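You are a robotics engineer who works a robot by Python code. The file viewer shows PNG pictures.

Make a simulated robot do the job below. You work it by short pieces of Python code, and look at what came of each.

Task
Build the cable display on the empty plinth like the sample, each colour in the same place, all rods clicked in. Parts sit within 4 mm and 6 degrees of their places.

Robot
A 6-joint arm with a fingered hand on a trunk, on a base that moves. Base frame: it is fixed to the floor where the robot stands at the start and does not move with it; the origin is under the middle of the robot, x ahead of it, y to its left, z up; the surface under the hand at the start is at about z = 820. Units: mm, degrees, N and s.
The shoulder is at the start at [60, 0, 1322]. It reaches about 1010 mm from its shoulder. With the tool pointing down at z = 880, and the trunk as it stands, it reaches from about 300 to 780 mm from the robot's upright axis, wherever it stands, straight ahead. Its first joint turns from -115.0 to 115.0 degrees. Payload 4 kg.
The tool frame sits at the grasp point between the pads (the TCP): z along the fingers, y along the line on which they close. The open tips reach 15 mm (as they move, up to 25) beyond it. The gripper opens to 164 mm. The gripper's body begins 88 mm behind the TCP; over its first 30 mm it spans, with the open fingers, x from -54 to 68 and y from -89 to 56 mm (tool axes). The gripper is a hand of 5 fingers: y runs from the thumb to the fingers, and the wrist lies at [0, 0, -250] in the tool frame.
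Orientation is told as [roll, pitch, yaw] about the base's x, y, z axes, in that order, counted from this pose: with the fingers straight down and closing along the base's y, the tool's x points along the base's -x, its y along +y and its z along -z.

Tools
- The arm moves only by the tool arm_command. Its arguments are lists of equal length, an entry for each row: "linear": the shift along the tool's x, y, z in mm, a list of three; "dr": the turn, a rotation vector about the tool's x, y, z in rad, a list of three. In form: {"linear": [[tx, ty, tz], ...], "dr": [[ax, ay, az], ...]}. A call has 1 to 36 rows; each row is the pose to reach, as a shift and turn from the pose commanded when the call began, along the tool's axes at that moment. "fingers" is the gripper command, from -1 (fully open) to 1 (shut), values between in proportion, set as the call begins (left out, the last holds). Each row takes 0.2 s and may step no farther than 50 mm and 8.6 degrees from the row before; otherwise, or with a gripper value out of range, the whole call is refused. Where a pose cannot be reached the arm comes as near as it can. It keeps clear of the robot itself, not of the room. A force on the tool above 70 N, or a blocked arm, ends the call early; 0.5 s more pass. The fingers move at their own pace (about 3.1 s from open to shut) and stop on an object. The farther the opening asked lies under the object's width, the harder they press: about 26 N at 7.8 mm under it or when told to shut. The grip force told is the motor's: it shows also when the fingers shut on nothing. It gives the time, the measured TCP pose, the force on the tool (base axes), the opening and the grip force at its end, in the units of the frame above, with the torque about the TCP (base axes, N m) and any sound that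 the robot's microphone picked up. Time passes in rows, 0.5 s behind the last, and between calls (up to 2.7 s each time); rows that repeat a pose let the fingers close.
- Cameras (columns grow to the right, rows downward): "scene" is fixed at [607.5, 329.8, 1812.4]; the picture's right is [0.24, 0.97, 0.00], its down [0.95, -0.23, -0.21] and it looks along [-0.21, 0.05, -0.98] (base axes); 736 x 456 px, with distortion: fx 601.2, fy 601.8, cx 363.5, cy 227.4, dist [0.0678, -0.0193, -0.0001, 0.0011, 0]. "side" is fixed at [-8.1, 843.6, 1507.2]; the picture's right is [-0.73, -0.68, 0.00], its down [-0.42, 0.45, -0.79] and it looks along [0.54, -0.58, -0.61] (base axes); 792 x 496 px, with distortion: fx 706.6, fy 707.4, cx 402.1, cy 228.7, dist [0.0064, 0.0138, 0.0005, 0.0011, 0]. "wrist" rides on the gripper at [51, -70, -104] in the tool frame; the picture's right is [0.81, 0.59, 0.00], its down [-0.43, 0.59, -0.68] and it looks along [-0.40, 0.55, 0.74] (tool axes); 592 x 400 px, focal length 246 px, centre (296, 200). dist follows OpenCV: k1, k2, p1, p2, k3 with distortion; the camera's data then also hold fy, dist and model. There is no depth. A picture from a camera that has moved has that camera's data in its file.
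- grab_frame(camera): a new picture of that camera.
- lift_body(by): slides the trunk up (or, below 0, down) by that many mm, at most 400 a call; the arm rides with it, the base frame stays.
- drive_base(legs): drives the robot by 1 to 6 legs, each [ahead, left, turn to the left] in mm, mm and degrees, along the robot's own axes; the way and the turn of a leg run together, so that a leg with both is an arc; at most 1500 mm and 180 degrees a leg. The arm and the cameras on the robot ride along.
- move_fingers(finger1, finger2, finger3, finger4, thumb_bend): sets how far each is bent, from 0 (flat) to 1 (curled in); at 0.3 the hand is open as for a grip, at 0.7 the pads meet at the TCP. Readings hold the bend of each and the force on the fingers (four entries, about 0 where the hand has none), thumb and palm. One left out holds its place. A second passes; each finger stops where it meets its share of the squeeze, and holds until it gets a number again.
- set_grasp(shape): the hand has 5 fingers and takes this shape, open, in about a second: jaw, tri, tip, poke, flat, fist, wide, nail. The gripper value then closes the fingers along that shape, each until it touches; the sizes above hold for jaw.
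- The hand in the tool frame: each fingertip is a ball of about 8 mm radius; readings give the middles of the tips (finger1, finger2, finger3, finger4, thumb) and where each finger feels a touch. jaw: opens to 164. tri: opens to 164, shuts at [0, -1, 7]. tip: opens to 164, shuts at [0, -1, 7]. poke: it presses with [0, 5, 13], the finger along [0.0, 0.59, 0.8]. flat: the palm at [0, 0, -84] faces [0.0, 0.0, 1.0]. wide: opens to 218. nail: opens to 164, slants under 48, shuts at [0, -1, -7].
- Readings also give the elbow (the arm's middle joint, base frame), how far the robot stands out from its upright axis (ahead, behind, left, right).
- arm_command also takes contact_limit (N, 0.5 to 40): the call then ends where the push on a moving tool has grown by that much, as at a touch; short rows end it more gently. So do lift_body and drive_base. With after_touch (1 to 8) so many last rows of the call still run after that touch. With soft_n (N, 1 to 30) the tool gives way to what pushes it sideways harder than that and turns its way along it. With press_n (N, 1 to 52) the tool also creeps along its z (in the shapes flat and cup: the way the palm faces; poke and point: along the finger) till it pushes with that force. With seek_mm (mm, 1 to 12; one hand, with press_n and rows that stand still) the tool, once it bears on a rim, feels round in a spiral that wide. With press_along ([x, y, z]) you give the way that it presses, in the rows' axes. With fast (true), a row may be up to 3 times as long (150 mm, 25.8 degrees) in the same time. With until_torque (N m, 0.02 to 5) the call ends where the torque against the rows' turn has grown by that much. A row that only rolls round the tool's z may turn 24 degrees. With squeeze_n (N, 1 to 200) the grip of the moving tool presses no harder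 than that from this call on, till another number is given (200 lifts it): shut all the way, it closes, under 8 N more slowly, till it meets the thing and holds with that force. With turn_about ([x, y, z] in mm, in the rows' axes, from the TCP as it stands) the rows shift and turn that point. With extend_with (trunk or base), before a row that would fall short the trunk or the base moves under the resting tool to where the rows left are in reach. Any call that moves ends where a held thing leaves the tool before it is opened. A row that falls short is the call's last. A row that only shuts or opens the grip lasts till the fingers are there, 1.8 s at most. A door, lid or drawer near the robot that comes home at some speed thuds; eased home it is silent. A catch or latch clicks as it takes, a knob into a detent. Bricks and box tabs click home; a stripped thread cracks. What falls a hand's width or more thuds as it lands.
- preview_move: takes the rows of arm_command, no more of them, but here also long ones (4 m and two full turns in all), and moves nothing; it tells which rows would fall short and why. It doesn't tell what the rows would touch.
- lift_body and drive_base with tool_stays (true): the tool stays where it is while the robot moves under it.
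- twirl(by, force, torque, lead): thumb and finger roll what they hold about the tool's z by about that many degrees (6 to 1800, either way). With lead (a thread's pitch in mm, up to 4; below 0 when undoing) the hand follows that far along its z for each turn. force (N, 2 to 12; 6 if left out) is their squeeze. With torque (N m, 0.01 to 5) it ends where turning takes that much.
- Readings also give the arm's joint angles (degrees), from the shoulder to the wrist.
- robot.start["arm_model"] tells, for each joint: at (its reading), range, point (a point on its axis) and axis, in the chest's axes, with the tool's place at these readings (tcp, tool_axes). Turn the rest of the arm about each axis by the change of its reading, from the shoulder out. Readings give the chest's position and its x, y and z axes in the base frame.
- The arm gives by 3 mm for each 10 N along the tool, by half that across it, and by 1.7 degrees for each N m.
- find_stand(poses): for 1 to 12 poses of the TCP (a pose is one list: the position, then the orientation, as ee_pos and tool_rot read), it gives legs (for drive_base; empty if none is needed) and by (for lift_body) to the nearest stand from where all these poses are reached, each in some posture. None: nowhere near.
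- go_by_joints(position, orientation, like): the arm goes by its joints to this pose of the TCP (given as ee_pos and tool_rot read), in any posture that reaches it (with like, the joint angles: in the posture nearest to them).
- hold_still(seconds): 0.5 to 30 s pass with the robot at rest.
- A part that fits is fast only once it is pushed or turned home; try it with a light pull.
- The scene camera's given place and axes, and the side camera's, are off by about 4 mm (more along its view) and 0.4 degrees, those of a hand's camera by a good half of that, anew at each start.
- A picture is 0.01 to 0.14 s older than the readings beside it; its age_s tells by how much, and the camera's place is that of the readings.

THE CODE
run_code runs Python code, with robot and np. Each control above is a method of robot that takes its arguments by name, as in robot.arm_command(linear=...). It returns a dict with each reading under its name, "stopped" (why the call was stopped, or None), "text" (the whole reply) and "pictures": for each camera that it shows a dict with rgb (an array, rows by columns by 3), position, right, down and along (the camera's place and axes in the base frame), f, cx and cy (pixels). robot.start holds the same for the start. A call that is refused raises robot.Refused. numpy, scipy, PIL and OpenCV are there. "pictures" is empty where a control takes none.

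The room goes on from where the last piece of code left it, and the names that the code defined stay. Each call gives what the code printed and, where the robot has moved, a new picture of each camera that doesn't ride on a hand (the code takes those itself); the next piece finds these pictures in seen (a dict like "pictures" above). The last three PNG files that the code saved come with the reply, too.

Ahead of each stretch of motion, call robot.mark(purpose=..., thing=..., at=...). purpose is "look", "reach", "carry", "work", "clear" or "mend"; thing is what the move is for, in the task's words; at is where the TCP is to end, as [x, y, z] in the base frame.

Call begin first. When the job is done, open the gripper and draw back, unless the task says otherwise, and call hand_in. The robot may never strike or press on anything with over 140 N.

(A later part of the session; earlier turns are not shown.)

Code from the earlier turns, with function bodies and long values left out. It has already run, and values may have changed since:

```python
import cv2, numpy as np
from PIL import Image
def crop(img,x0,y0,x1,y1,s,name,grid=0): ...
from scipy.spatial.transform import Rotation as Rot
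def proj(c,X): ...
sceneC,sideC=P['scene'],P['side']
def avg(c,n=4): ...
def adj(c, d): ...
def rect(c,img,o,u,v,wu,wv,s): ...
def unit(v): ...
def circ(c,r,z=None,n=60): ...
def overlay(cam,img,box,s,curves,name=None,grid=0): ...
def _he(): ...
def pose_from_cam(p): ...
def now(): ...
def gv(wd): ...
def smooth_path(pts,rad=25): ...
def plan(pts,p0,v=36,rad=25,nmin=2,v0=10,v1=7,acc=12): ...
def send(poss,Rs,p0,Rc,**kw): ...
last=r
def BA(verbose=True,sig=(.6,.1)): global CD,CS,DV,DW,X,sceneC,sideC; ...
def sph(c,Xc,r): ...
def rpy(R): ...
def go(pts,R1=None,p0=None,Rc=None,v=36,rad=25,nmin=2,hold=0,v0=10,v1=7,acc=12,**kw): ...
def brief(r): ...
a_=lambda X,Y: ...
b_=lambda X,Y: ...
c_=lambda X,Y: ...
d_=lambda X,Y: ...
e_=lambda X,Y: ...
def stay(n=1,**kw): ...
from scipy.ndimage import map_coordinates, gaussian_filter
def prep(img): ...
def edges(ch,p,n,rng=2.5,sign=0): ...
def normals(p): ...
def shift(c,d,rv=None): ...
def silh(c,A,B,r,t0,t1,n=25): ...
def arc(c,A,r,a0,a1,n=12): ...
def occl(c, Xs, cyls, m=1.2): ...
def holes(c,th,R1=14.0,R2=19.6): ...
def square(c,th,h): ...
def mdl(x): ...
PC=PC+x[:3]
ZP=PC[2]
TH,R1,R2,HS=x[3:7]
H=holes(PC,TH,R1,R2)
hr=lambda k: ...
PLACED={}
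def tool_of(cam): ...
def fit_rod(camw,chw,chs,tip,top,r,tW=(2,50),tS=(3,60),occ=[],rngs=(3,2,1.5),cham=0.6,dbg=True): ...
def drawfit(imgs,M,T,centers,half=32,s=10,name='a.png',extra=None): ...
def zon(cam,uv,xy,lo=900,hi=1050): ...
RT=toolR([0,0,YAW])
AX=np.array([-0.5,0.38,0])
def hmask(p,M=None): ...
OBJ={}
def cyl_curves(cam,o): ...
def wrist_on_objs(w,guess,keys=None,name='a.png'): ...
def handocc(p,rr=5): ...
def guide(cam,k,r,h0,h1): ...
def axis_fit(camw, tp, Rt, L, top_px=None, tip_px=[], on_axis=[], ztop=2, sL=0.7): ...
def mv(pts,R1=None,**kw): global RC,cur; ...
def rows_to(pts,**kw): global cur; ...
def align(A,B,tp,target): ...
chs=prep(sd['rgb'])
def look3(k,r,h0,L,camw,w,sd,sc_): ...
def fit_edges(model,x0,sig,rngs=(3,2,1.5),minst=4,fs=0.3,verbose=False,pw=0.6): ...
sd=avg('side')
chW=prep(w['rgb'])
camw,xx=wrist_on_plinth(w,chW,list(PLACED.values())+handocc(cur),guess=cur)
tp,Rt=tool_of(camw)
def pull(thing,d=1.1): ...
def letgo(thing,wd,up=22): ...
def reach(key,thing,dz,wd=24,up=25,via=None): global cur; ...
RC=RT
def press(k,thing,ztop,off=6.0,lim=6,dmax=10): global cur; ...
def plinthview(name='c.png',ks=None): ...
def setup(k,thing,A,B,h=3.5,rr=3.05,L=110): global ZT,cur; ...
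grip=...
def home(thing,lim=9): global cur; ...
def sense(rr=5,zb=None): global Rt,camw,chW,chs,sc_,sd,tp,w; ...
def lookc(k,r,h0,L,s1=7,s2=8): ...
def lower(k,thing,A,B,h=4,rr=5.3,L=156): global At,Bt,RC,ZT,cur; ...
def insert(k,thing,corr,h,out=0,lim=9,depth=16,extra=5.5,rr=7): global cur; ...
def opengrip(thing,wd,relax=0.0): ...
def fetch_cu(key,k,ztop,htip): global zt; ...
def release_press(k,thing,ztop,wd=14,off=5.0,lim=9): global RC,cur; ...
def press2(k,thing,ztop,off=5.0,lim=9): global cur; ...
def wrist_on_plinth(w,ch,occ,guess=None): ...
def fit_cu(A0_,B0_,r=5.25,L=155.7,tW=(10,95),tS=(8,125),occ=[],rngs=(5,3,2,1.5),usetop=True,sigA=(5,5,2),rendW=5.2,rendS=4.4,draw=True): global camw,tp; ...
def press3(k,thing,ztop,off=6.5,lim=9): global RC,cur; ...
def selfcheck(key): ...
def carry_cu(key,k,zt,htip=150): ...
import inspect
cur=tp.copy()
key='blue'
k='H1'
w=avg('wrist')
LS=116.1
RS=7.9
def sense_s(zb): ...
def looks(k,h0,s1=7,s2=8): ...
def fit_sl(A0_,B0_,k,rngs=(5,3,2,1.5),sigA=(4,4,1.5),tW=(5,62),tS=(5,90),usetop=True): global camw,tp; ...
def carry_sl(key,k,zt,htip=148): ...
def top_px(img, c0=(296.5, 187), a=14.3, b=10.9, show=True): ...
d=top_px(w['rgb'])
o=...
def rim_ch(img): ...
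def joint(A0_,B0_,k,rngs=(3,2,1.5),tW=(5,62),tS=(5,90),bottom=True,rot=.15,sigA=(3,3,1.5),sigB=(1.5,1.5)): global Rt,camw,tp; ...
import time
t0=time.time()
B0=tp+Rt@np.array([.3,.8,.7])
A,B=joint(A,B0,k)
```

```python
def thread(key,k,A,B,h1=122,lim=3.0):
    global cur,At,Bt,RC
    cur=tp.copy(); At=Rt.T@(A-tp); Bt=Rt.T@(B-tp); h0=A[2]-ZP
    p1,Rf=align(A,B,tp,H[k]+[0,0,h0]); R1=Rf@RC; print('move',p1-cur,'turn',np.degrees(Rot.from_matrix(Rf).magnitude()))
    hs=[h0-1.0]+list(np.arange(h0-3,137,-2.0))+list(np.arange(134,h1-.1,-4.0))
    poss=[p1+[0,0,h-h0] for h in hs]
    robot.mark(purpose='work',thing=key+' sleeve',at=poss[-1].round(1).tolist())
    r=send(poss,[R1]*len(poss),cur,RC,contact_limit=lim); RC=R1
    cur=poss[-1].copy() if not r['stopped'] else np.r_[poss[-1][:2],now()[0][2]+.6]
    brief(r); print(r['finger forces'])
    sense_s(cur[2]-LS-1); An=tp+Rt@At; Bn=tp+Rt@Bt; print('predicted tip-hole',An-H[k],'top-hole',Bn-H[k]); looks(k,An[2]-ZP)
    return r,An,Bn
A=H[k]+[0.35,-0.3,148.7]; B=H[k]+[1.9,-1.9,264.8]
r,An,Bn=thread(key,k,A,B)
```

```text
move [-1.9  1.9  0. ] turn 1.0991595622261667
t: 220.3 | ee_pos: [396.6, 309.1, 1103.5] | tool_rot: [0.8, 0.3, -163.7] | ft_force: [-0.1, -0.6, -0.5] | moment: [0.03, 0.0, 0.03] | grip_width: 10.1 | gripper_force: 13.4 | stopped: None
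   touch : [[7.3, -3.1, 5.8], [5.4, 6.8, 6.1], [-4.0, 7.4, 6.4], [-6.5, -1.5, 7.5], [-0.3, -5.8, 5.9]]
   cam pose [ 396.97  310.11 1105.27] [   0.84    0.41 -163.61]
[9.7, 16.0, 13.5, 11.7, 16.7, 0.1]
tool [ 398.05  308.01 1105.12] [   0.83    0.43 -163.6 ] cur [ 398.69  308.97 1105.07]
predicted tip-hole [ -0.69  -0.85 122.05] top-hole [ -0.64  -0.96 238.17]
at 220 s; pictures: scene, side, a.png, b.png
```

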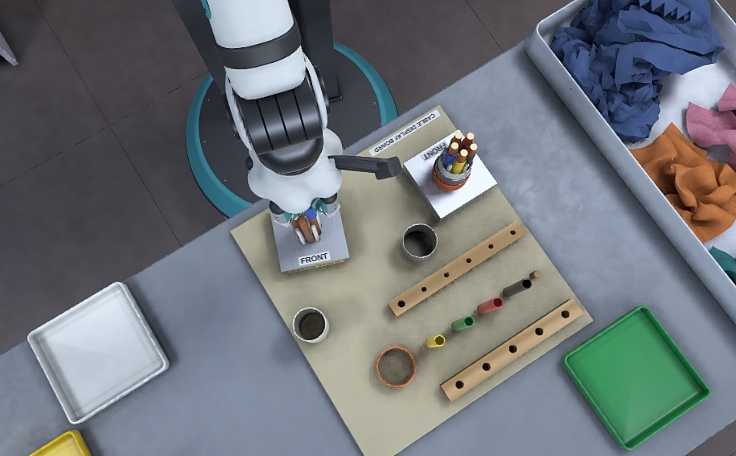

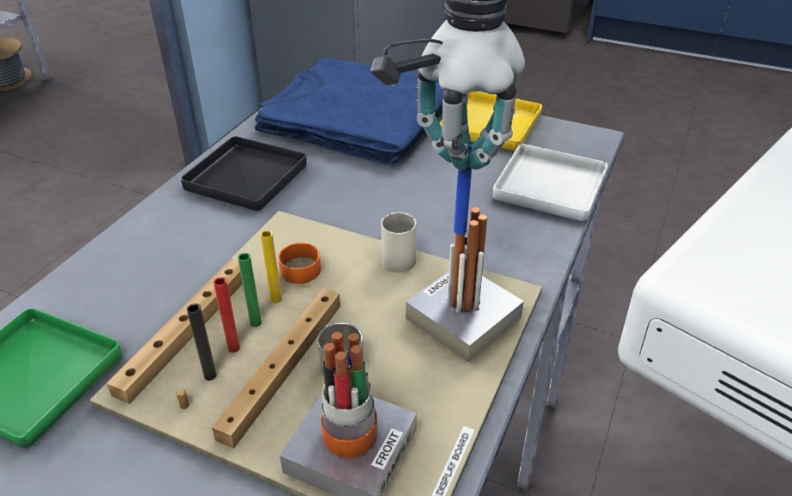

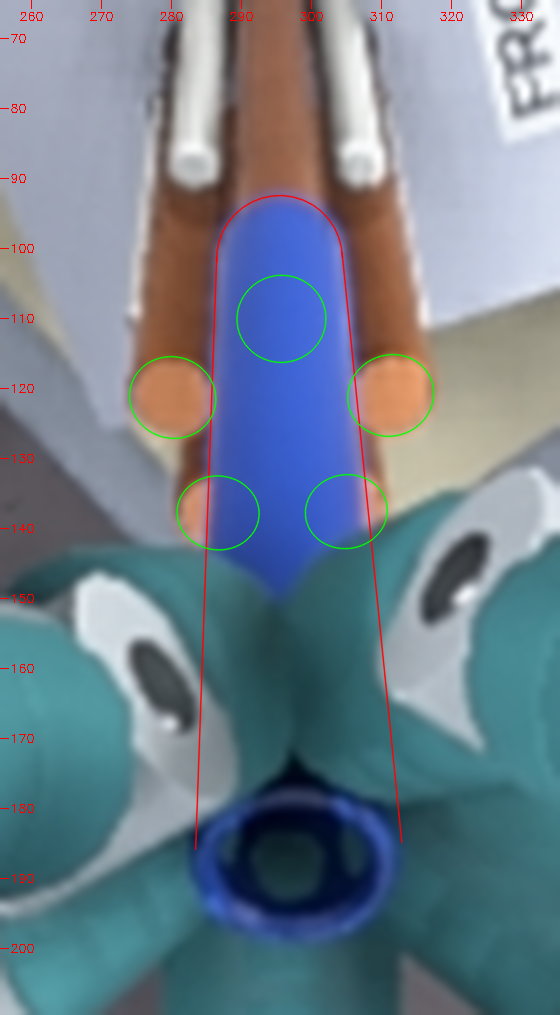

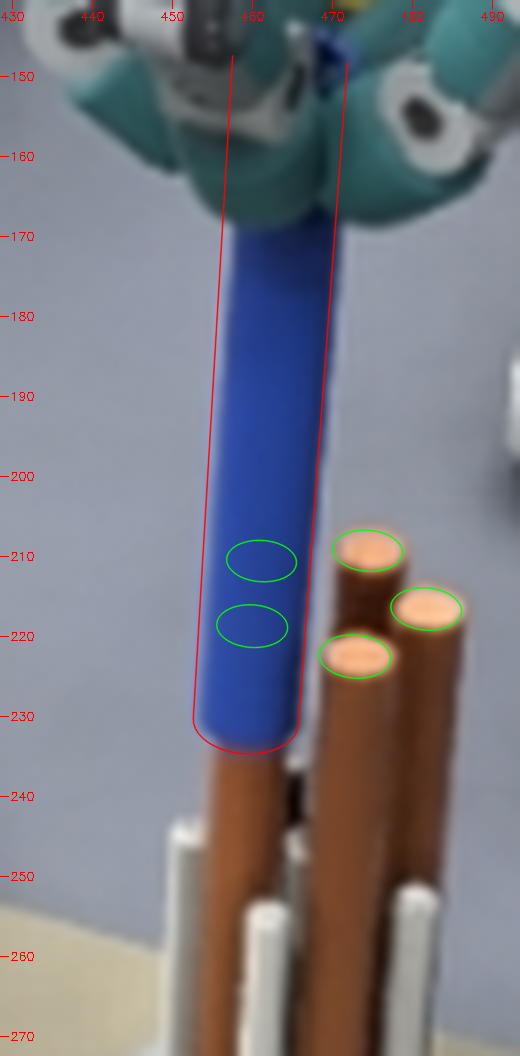

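```python
def slide(key,k,corr,lim=4.0,zend=ZP+140+17.2,drift=(0.4,0)):
    global cur
    cur=tp.copy(); t=cur+np.r_[corr,0]; D=cur[2]-zend
    n=int(np.ceil((D-3)/5)); ds=np.r_[2.0,np.linspace(2,D-1.5,n+1)[1:],D]
    pts=[t+np.r_[np.array(drift)*d/D,-d] for d in ds]
    robot.mark(purpose='work',thing=key+' sleeve',at=pts[-1].round(1).tolist())
    r=rows_to(pts,contact_limit=lim); brief(r); print(r['finger forces'])
    sense_s(cur[2]-LS-1); An=tp+Rt@At; Bn=tp+Rt@Bt; print('predicted tip-hole',An-H[k],'top-hole',Bn-H[k]); looks(k,An[2]-ZP); cur=tp.copy()
    return r,An,Bn
def letgo(key,k,wd=21):
    global cur
    robot.mark(purpose='clear',thing=key+' sleeve',at=cur.round(1).tolist())
    r=stay(2,fingers=gv(wd)); print('OPEN',r['grip_width'],r['ft_force'],r.get('heard'),r.get('touch'))
    sense_s(ZP); cur=tp.copy(); looks(k,0)
    return r
r,An,Bn=slide(key,k,-(Bn-H[k])[:2])
if not r['stopped'] and An[2]-ZP<45: r=letgo(key,k)
```

```text
t: 224.4 | ee_pos: [395.6, 310.0, 1022.7] | tool_rot: [0.8, 0.3, -163.7] | ft_force: [0.1, -1.2, -1.2] | moment: [-0.02, 0.04, -0.01] | grip_width: 9.1 | gripper_force: 14.0 | stopped: None
   touch : [[7.0, -1.6, 7.4], [6.1, 7.3, 6.2], [-3.7, 6.8, 7.0], [-5.7, -1.3, 7.1], [0.3, -6.4, 6.0]]
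   cam pose [ 397.61  309.3  1023.58] [   0.84    0.3  -163.51]
[9.1, 16.4, 14.2, 11.6, 17.1, 0.1]
tool [ 399.26  309.5  1023.86] [   0.84    0.3  -163.51] cur [ 399.09  308.98 1023.85]
predicted tip-hole [ 0.28  0.55 40.79] top-hole [  0.57   0.52 156.91]
OPEN 21.0 [-0.6, -0.1, 0.1] None None
tool [ 399.2   309.89 1024.01] [   0.83    0.35 -163.51] cur [ 399.26  309.5  1023.86]
at 226 s; pictures: scene, side, a.png, b.png
```

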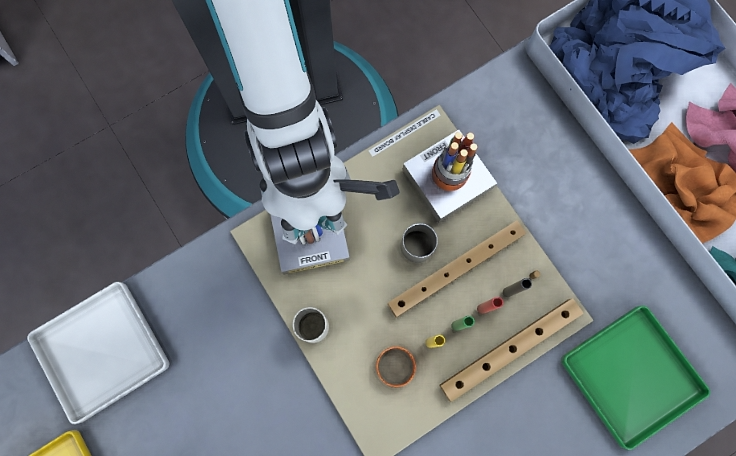

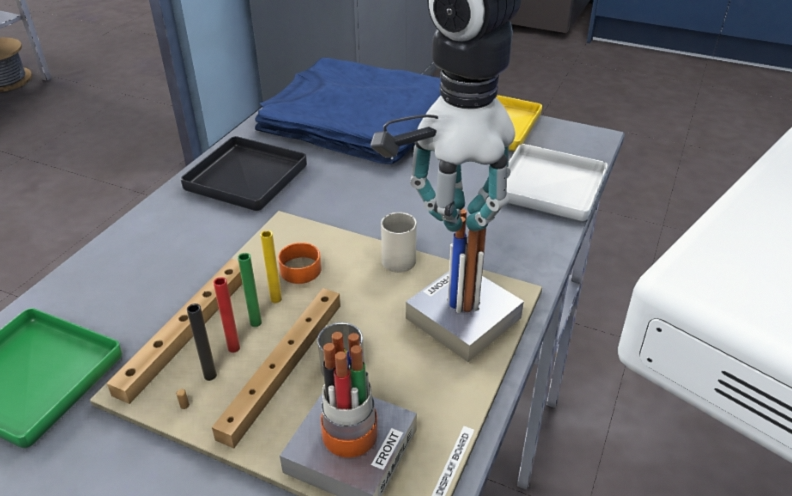

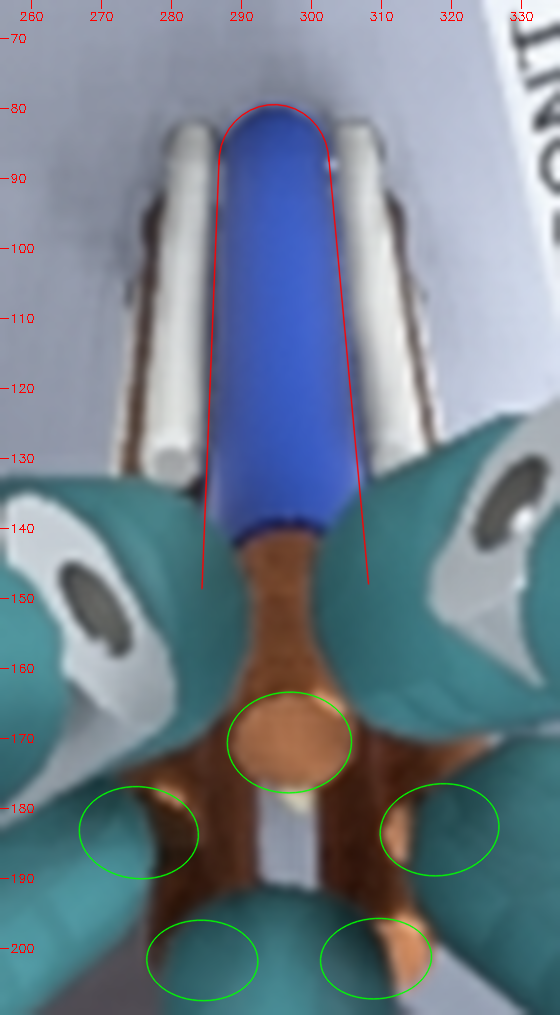

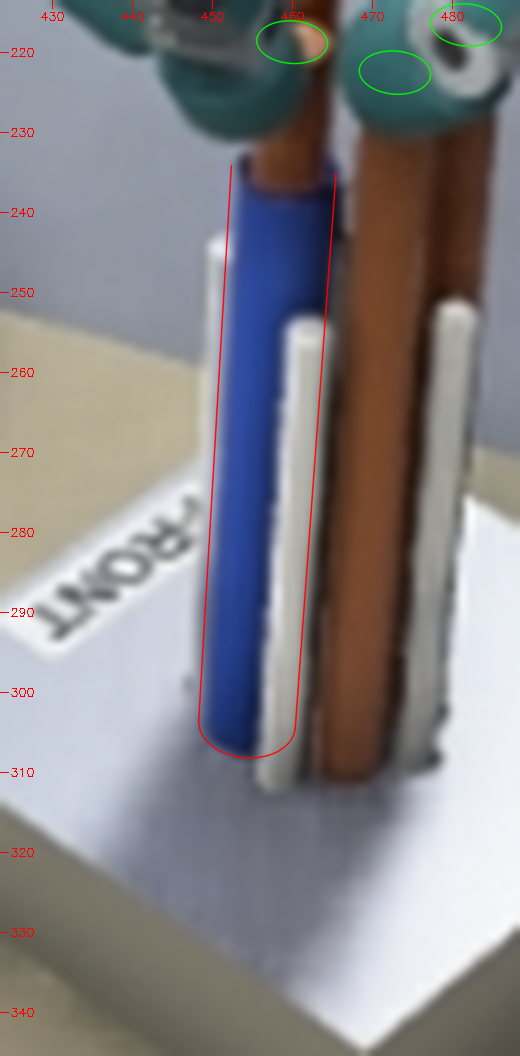

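```python
PLACED['s'+k]=(H[k][0],H[k][1],ZP,ZP+LS,7.9)
def reach_s(key,off=(-0.3,-1.8,0.8),dz=1.8,wd=32):
    global cur
    o=OBJ[key]; g=o['B']+[0,0,dz]-RT@AX+np.array(off); d=unit(np.r_[cur[:2]-g[:2],0])
    robot.mark(purpose='reach',thing=key+' sleeve',at=g.round(1).tolist())
    pts=[np.r_[cur[:2],1056],np.r_[(g+d*120)[:2],1048],g+d*5+[0,0,64],g]
    r=mv(pts,R1=RT,v=38,rad=[24,24,28],v0=10,v1=6,acc=10,fingers=gv(wd)); brief(r)
    w=avg('wrist'); cam=wrist_on_objs(w,cur); tp,Rt=tool_of(cam); e=Rt.T@(o['B']-tp)-AX
    print('tool',tp,rpy(Rt),'cur',cur,'top in tool',e); cur=tp.copy()
    crop(w['rgb'],250,90,350,230,6,'b.png',10)
    return e
key='black';k='H3'
e=reach_s(key); print(last.get('heard')); plinthview('c.png'); e2=selfcheck(key)
```

```text
t: 229.0 | ee_pos: [559.9, 584.3, 950.9] | tool_rot: [-0.2, 0.0, -163.6] | ft_force: [0.1, 0.6, 0.7] | moment: [-0.01, 0.02, 0.02] | grip_width: 31.2 | gripper_force: 0.0 | stopped: None
   cam pose [561.77 583.19 951.96] [  -0.02    0.02 -163.59]
rms 0.134
tool [561.45 584.87 952.43] [  -0.03    0.02 -163.59] cur [561.57 583.08 950.34] top in tool [0.4  0.11 4.68]
None
self: top in tool [0.14 0.29 4.74] top px [296.32 183.16] readings z 4.65683422269035 4.815198648651972
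at 229 s; pictures: scene, side, a.png, b.png, c.png
```

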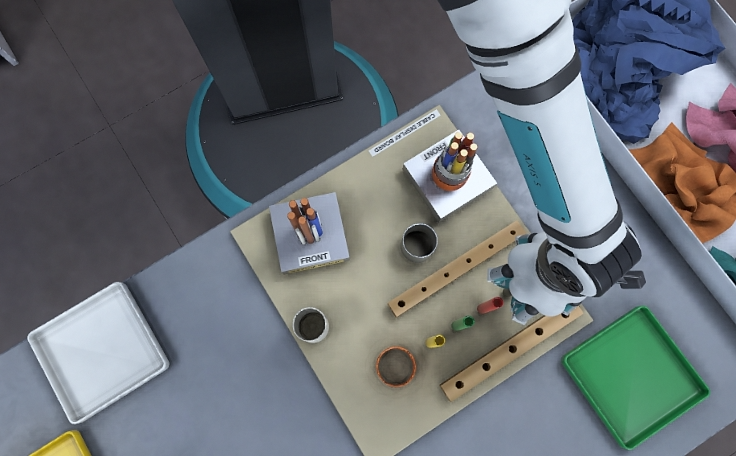

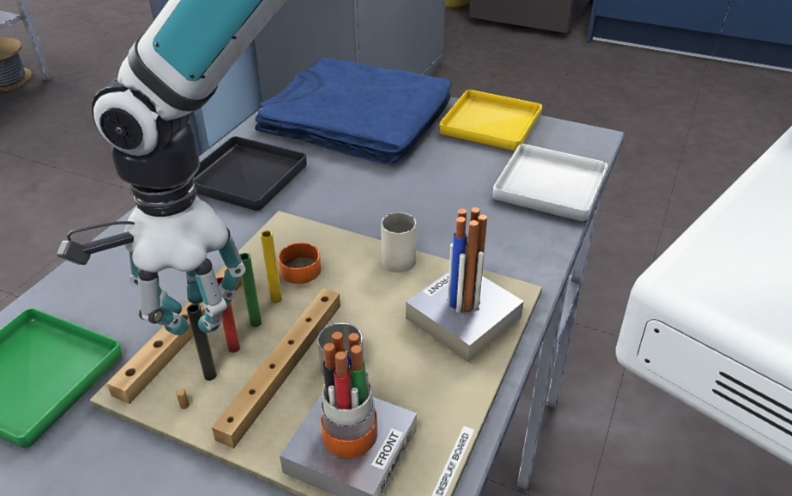

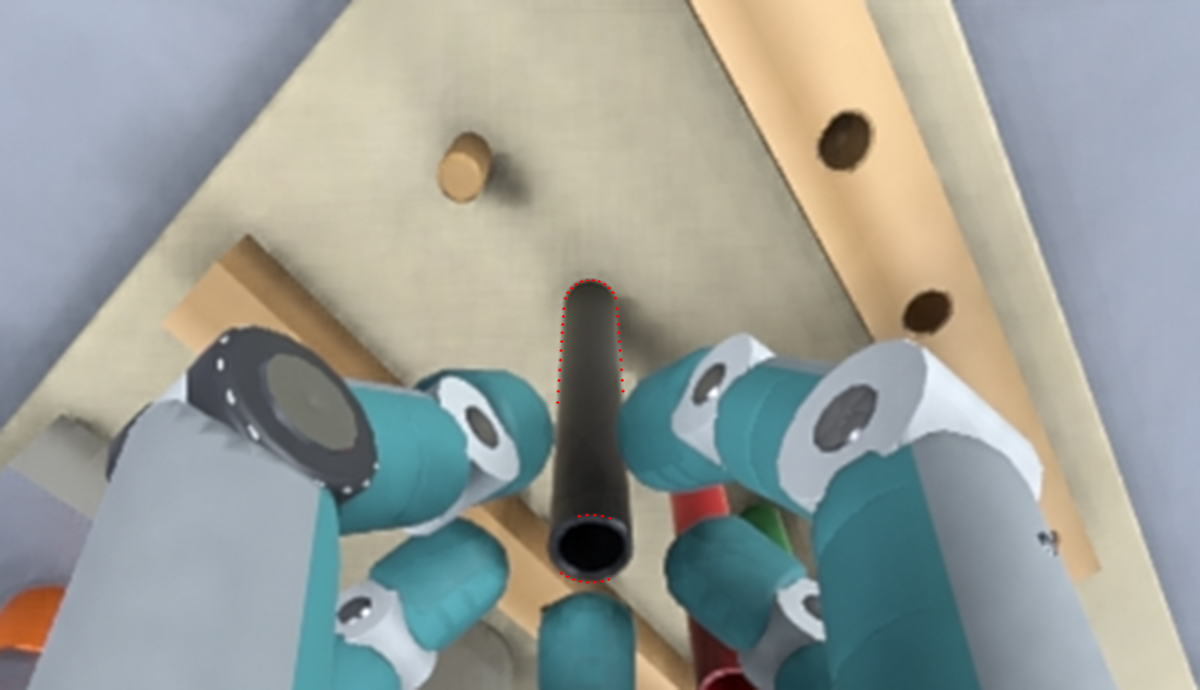

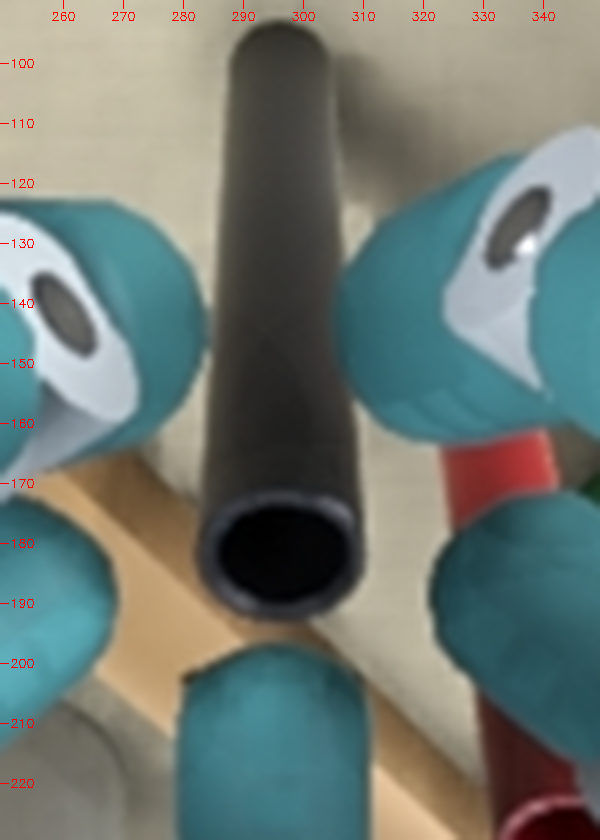

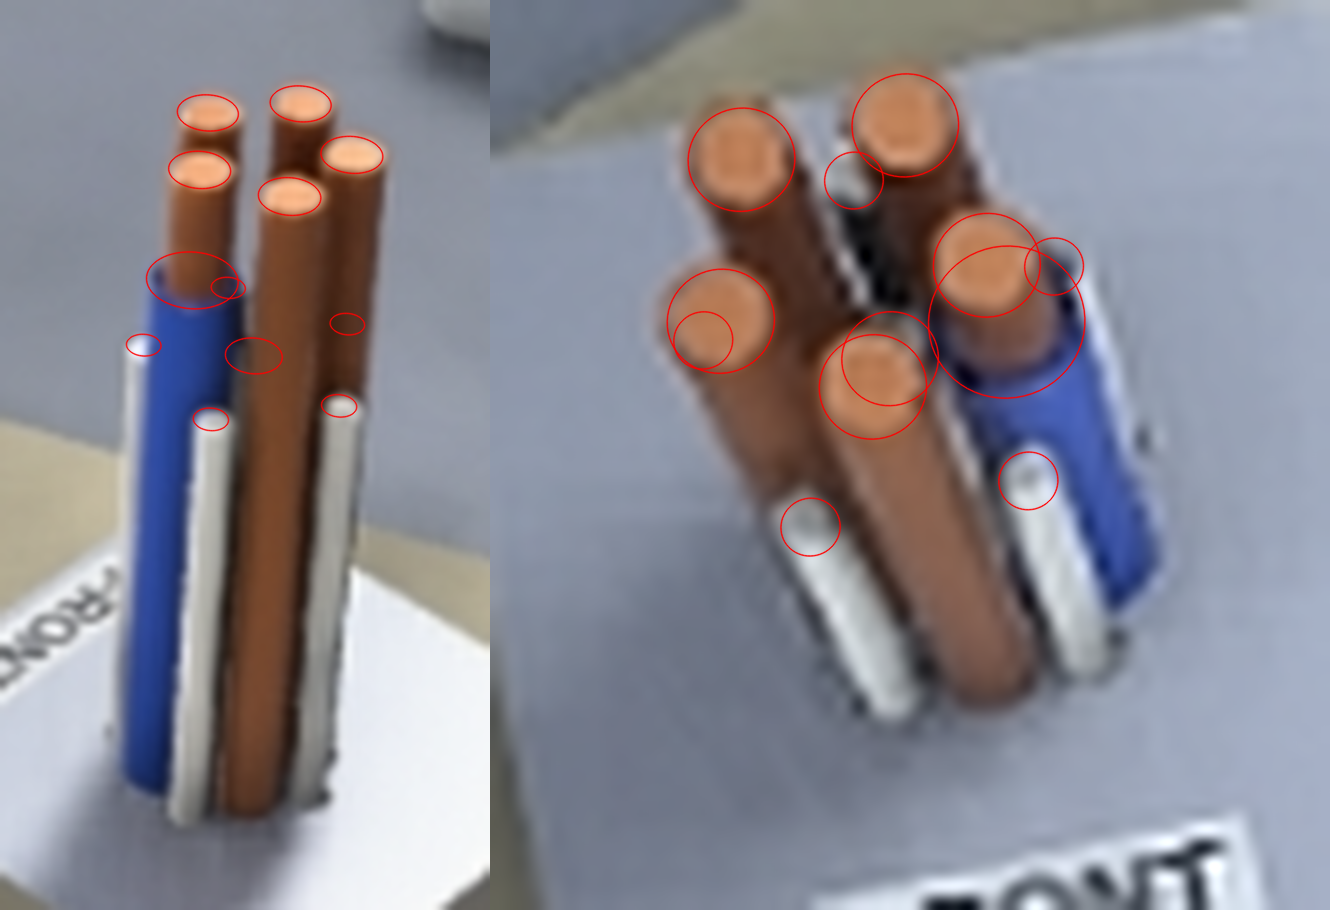

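```python
src=inspect.getsource(joint).replace("                for e in silh(cs,T_-[0,0,20],T_,o[4],0,17,n=8): out.append((chs,proj(cs,e),occl(cs,e,oc)*.6))\n","").replace("rot,rot,rot,.3,.3]","rot,rot,rot,.15,.15]")
exec(src)
def carry_sl(key,k,zt,htip=148):
    hov=np.r_[H[k][:2],ZP+htip+LS+zt]-RT@np.array([0,0.2,0])+[-0.8,0.8,0]
    robot.mark(purpose='carry',thing=key+' sleeve',at=hov.round(1).tolist())
    d=unit(np.r_[cur[:2]-hov[:2],0])
    r=mv([np.r_[cur[:2],hov[2]-25],hov+d*60+[0,0,12],hov],rad=[45,30],v=42,v0=7,v1=6,acc=8); brief(r); print(r['fingertips'],r['finger forces'])
    OBJ.pop(key); sense_s(ZP+htip); looks(k,htip)
    B0=tp+Rt@np.array([.1,.8,zt]); A,B=fit_sl(B0-[0,0,LS],B0,k,usetop=False)
    A1=A.copy(); sense_s(ZP+htip); B0=tp+Rt@np.array([.1,.8,zt]); B0[2]=A[2]+LS
    A,B=joint(A,B0,k); return A,B,A1
em=(e+e2)/2
r=grip('black sleeve',em,2.2,1,14)
if min(r['finger forces'][:5])>1: A,B,A1=carry_sl(key,k,1.4)
```

```text
GRIP 12.4 13.8 [13.0, 12.8, 11.7, 12.8, 11.6, 0.1] [[12.1, -5.2, 6.0], [9.5, 10.1, 6.0], [-7.4, 10.7, 6.5], [-12.0, -3.3, 6.1], [-0.4, -12.2, 4.7]] [-0.2, 0.6, 0.0] [[7.1, -3.1, 7.1], [6.2, 5.3, 6.2], [-3.1, 6.8, 5.7], [-6.4, -0.8, 5.0], [-0.1, -7.6, 5.1]]
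t: 235.1 | ee_pos: [380.8, 286.0, 1127.9] | tool_rot: [-0.3, 0.1, -163.6] | ft_force: [0.1, 0.3, -0.6] | moment: [-0.01, 0.0, 0.01] | grip_width: 12.2 | gripper_force: 13.8 | stopped: None
   touch : [[7.0, -3.3, 6.6], [4.8, 6.2, 5.9], [-4.1, 7.6, 6.1], [-6.4, -1.9, 6.5], [-0.7, -6.7, 4.7]]
   cam pose [ 381.55  286.51 1130.02] [  -0.07    0.12 -163.57]
[[11.4, -4.1, 5.6], [7.7, 10.7, 6.3], [-8.2, 10.5, 5.8], [-12.4, -4.2, 6.3], [-0.4, -12.2, 4.7]] [12.5, 11.9, 11.7, 12.9, 11.4, 0.1]
tool [ 382.67  286.56 1130.2 ] [  -0.07    0.16 -163.56] cur [ 382.25  288.02 1132.15]
rms 0.114
cam shift [-0.25 -0.53  0.23]
tip-hole [  0.08  -1.06 147.04] top-hole [ -0.69  -1.46 263.14] r 7.63 L 116.1 tip in tool [  0.4    0.43 116.75] top in tool [-0.14  0.44  0.65]
tool [ 382.66  286.55 1130.18] [  -0.07    0.16 -163.56] cur [ 382.25  288.02 1132.15]
rms 0.137
cam shift [-0.6  -0.47  0.06] [ 0.08 -0.09  0.04] side px [0.19 0.03]
tip-hole [  0.16  -0.65 146.52] top-hole [ -0.79  -1.04 262.57] r 7.62 L 116.05 tip in tool [  0.43   0.37 116.91] top in tool [-0.04  0.22  0.86]
at 235 s; pictures: scene, side, a.png, b.png, c.png
```

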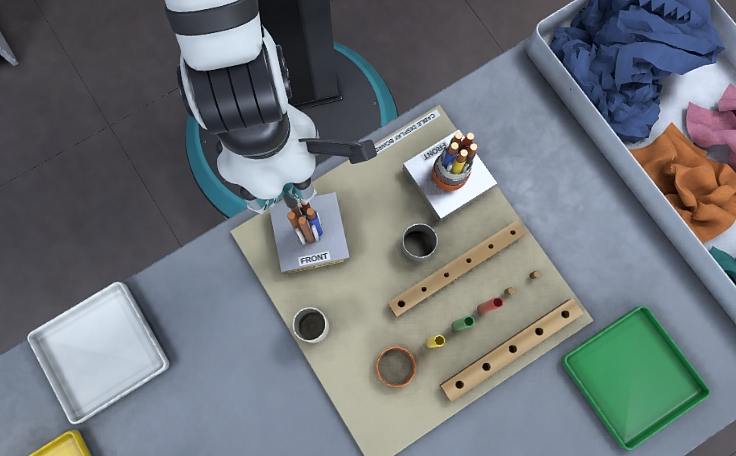

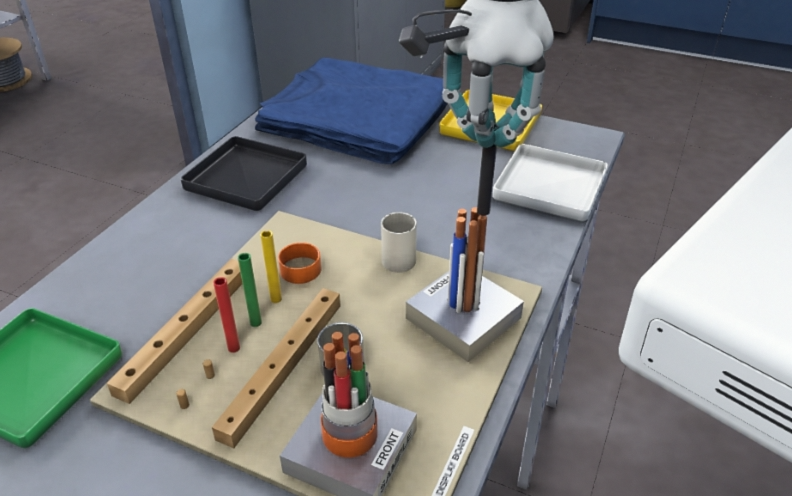

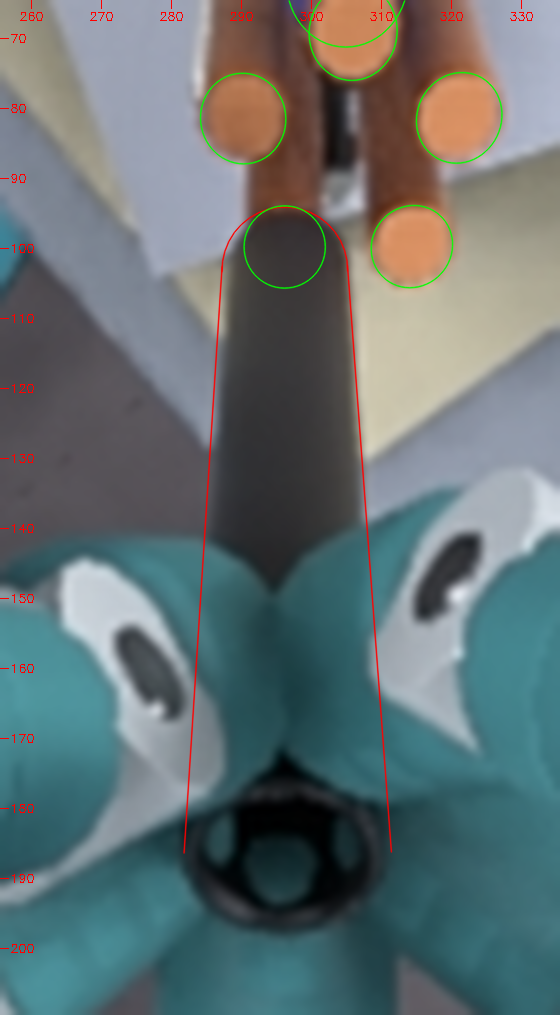

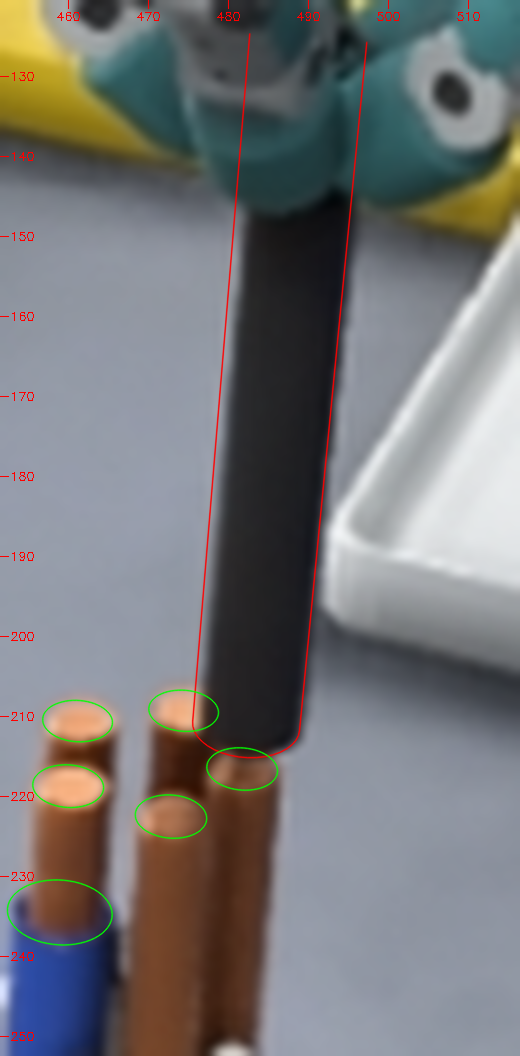

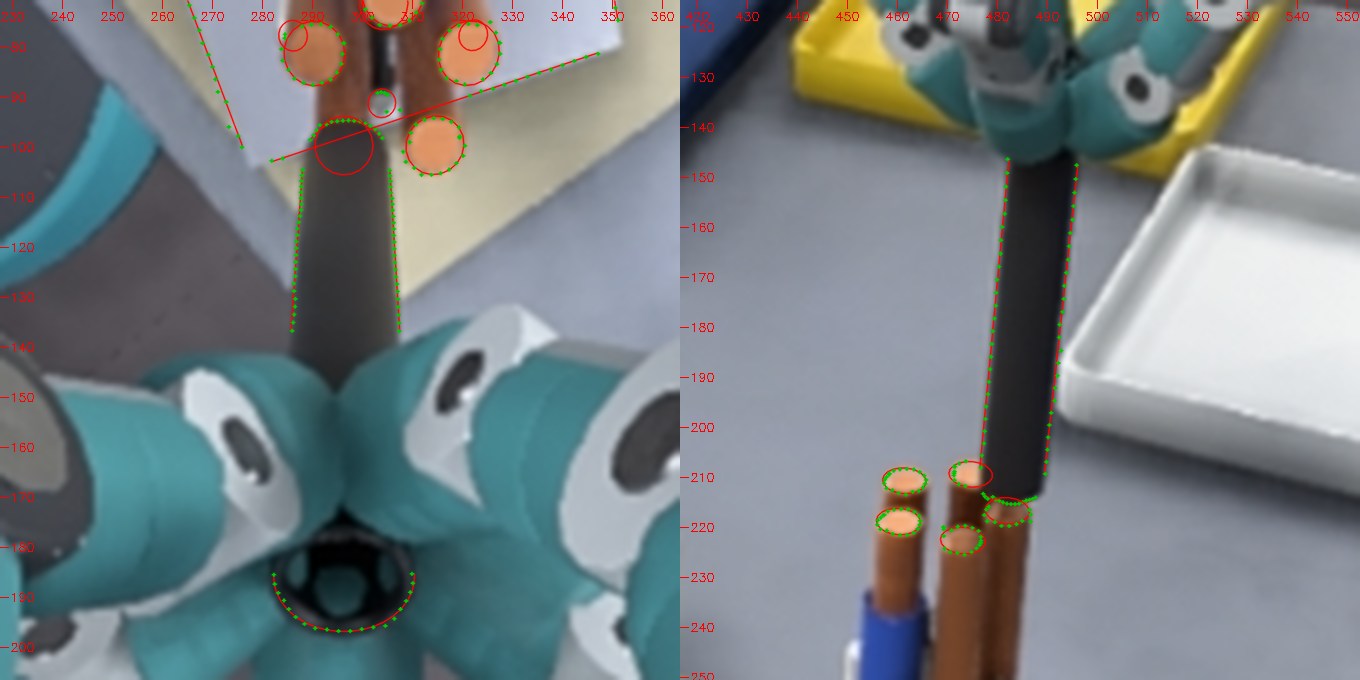

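```python
A_=A+np.r_[(A1-A)[:2]*.4,0]+[-.2,-.2,0]; B_=B+[-.2,-.3,0]
r,An,Bn=thread(key,k,A_,B_)
```

```text
move [0.99 1.34 0.  ] turn 0.4801509216609021
t: 237.3 | ee_pos: [380.8, 287.9, 1104.4] | tool_rot: [-0.4, -0.5, -163.7] | ft_force: [-0.8, 0.1, -0.1] | moment: [-0.01, -0.02, -0.01] | grip_width: 12.2 | gripper_force: 14.1 | stopped: None
   touch : [[6.3, -3.0, 6.0], [4.7, 6.3, 5.4], [-4.1, 7.0, 6.1], [-7.5, -1.7, 6.1], [0.3, -7.0, 5.6]]
   cam pose [ 382.36  287.22 1105.27] [  -0.28   -0.45 -163.64]
[12.6, 12.4, 11.3, 12.8, 10.4, 0.0]
tool [ 383.76  287.6  1105.73] [  -0.28   -0.41 -163.64] cur [ 383.28  287.55 1105.55]
predicted tip-hole [ -0.02   0.28 122.18] top-hole [  0.47   0.05 238.22]
at 237 s; pictures: scene, side, a.png, b.png
```

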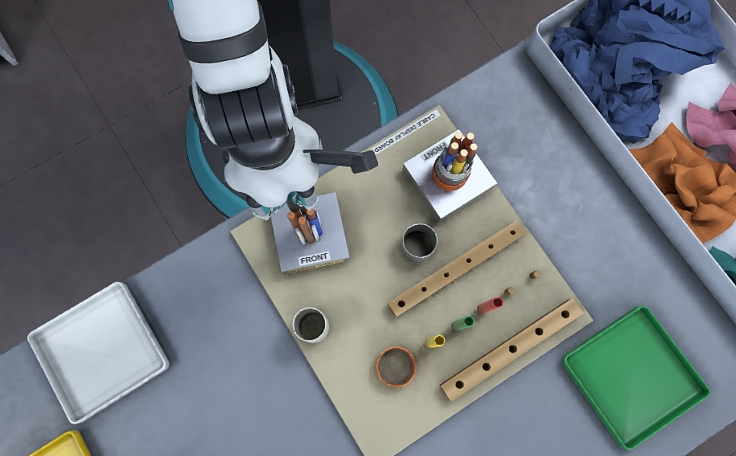

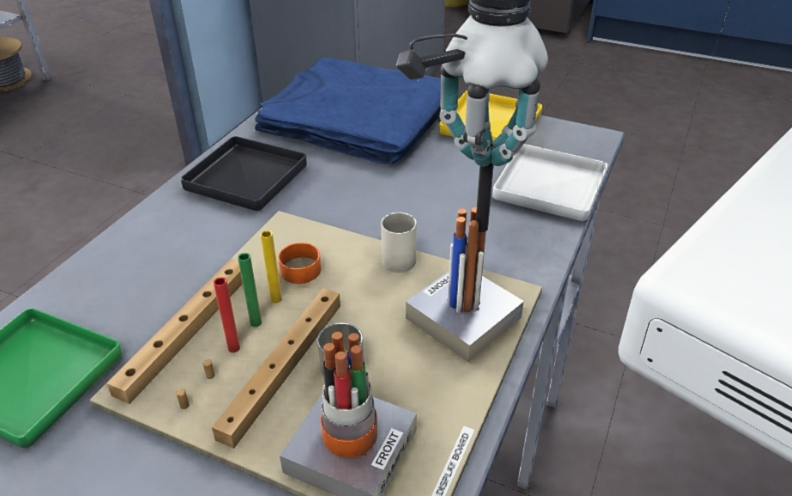

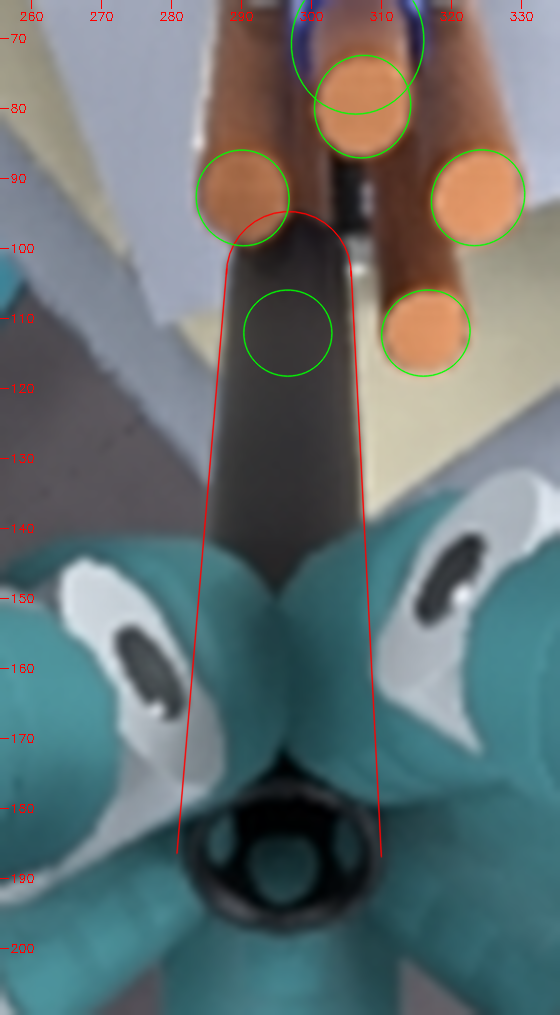

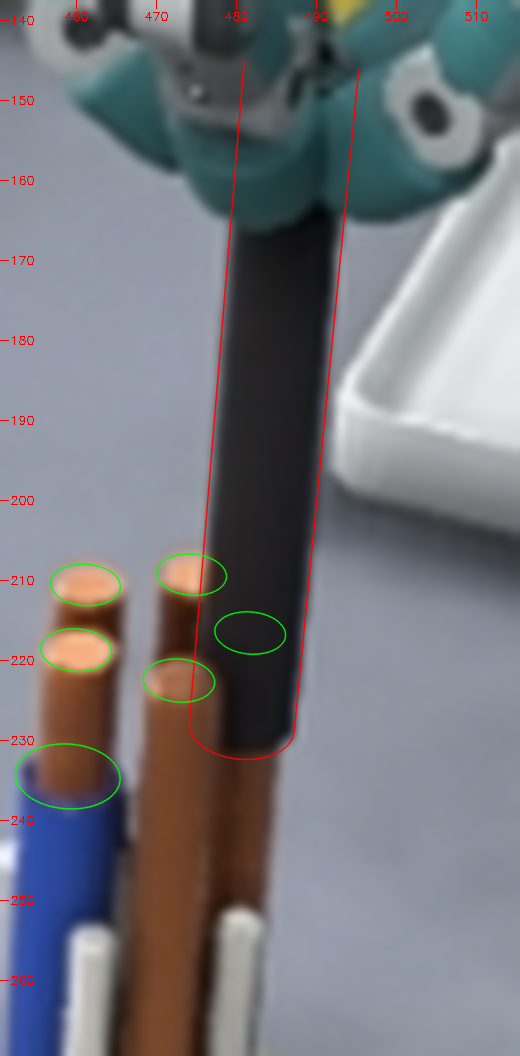

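```python
r,An,Bn=slide(key,k,-(Bn-H[k])[:2]*.7,drift=(0,0))
if not r['stopped'] and An[2]-ZP<45: r=letgo(key,k)
```

```text
t: 241.3 | ee_pos: [381.4, 287.7, 1022.5] | tool_rot: [-0.4, -0.5, -163.7] | ft_force: [-0.1, 0.4, -0.1] | moment: [-0.01, 0.03, 0.02] | grip_width: 12.2 | gripper_force: 13.5 | stopped: None
   touch : [[6.7, -2.3, 5.9], [4.6, 6.0, 6.4], [-4.0, 6.9, 5.8], [-6.7, -1.7, 5.6], [0.2, -7.0, 5.4]]
   cam pose [ 383.09  287.32 1023.31] [  -0.21   -0.41 -163.61]
[12.5, 12.3, 11.2, 13.0, 10.3, 0.0]
tool [ 383.56  287.64 1023.89] [  -0.23   -0.4  -163.6 ] cur [ 383.43  287.57 1023.85]
predicted tip-hole [-0.18  0.24 40.34] top-hole [  0.27   0.08 156.39]
OPEN 20.5 [-0.7, -0.4, -0.2] None None
tool [ 383.48  287.8  1023.67] [  -0.23   -0.38 -163.6 ] cur [ 383.56  287.64 1023.89]
at 243 s; pictures: scene, side, a.png, b.png
```

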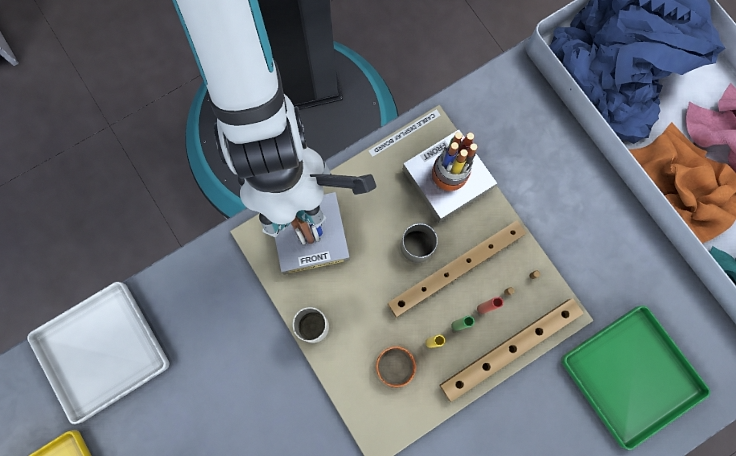

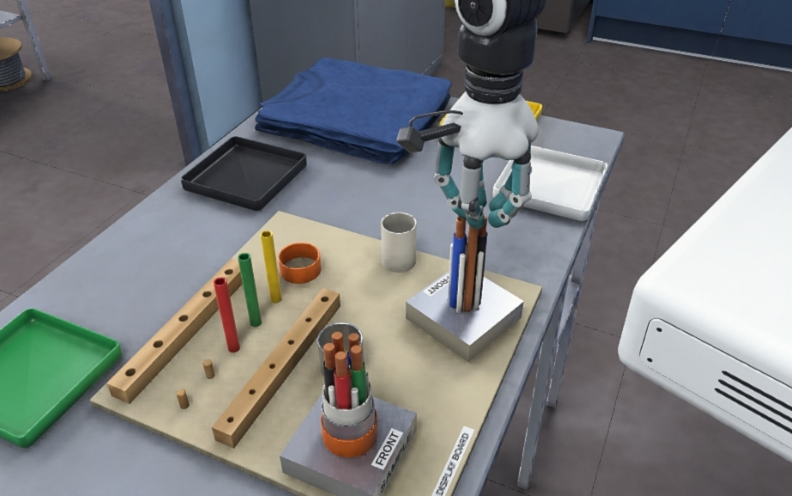

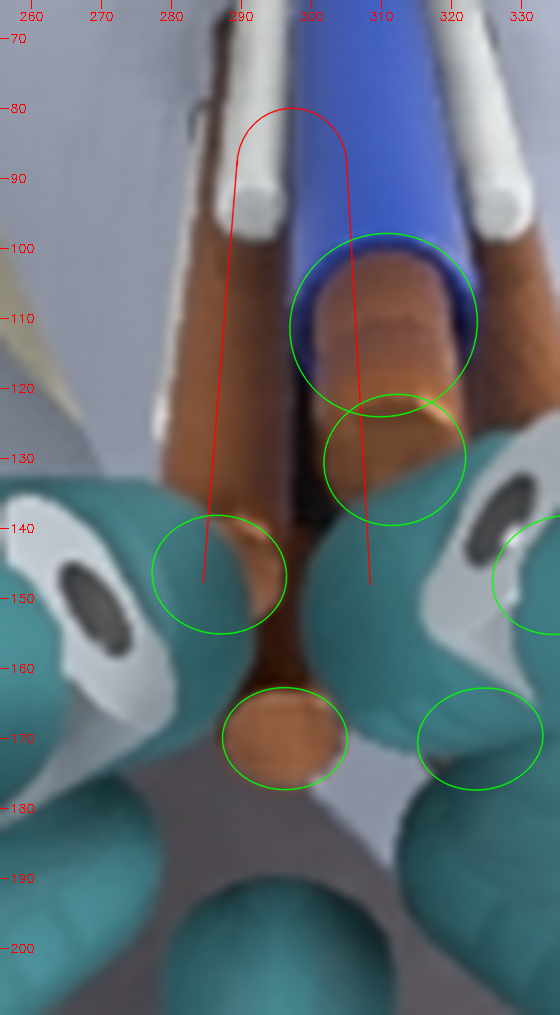

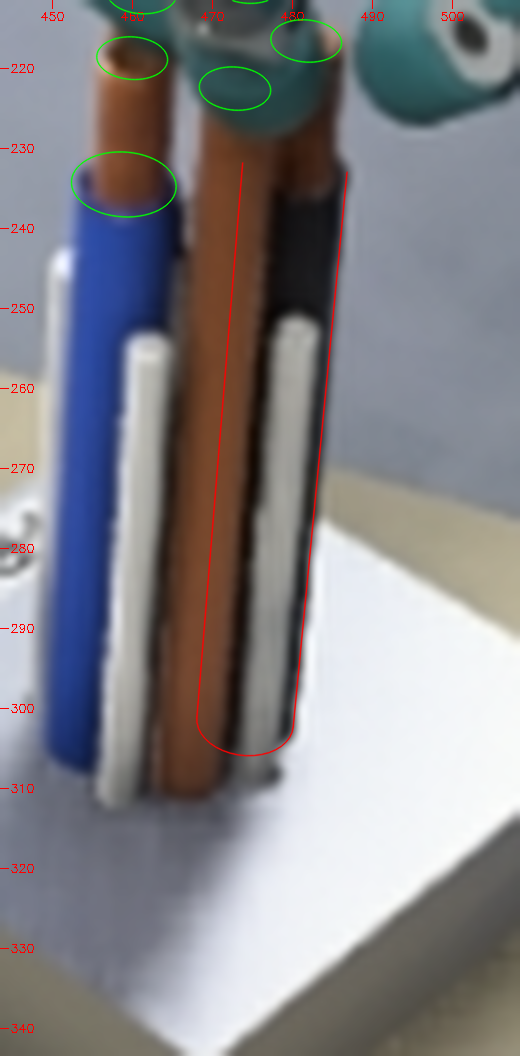

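```python
PLACED['s'+k]=(H[k][0],H[k][1],ZP,ZP+LS,7.9)
key='red';k='H4'
e=reach_s(key,off=(0,-1.8,-0.3)); print(last.get('heard')); plinthview('c.png'); e2=selfcheck(key)
```

```text
t: 246.2 | ee_pos: [575.1, 536.2, 948.7] | tool_rot: [-0.4, -0.2, -163.7] | ft_force: [-0.2, -1.0, 0.9] | moment: [0.0, 0.01, -0.01] | grip_width: 31.7 | gripper_force: 0.1 | stopped: None
   cam pose [576.94 535.32 949.39] [  -0.26   -0.12 -163.56]
rms 0.149
tool [577.84 536.19 946.63] [  -0.25   -0.13 -163.56] cur [577.86 535.85 949.22] top in tool [ 0.43 -1.39 -1.09]
None
self: top in tool [ 0.44 -1.36 -0.5 ] top px [294.96 187.11] readings z 2.4758482767415444 2.266691941570116
at 246 s; pictures: scene, side, a.png, b.png, c.png
```

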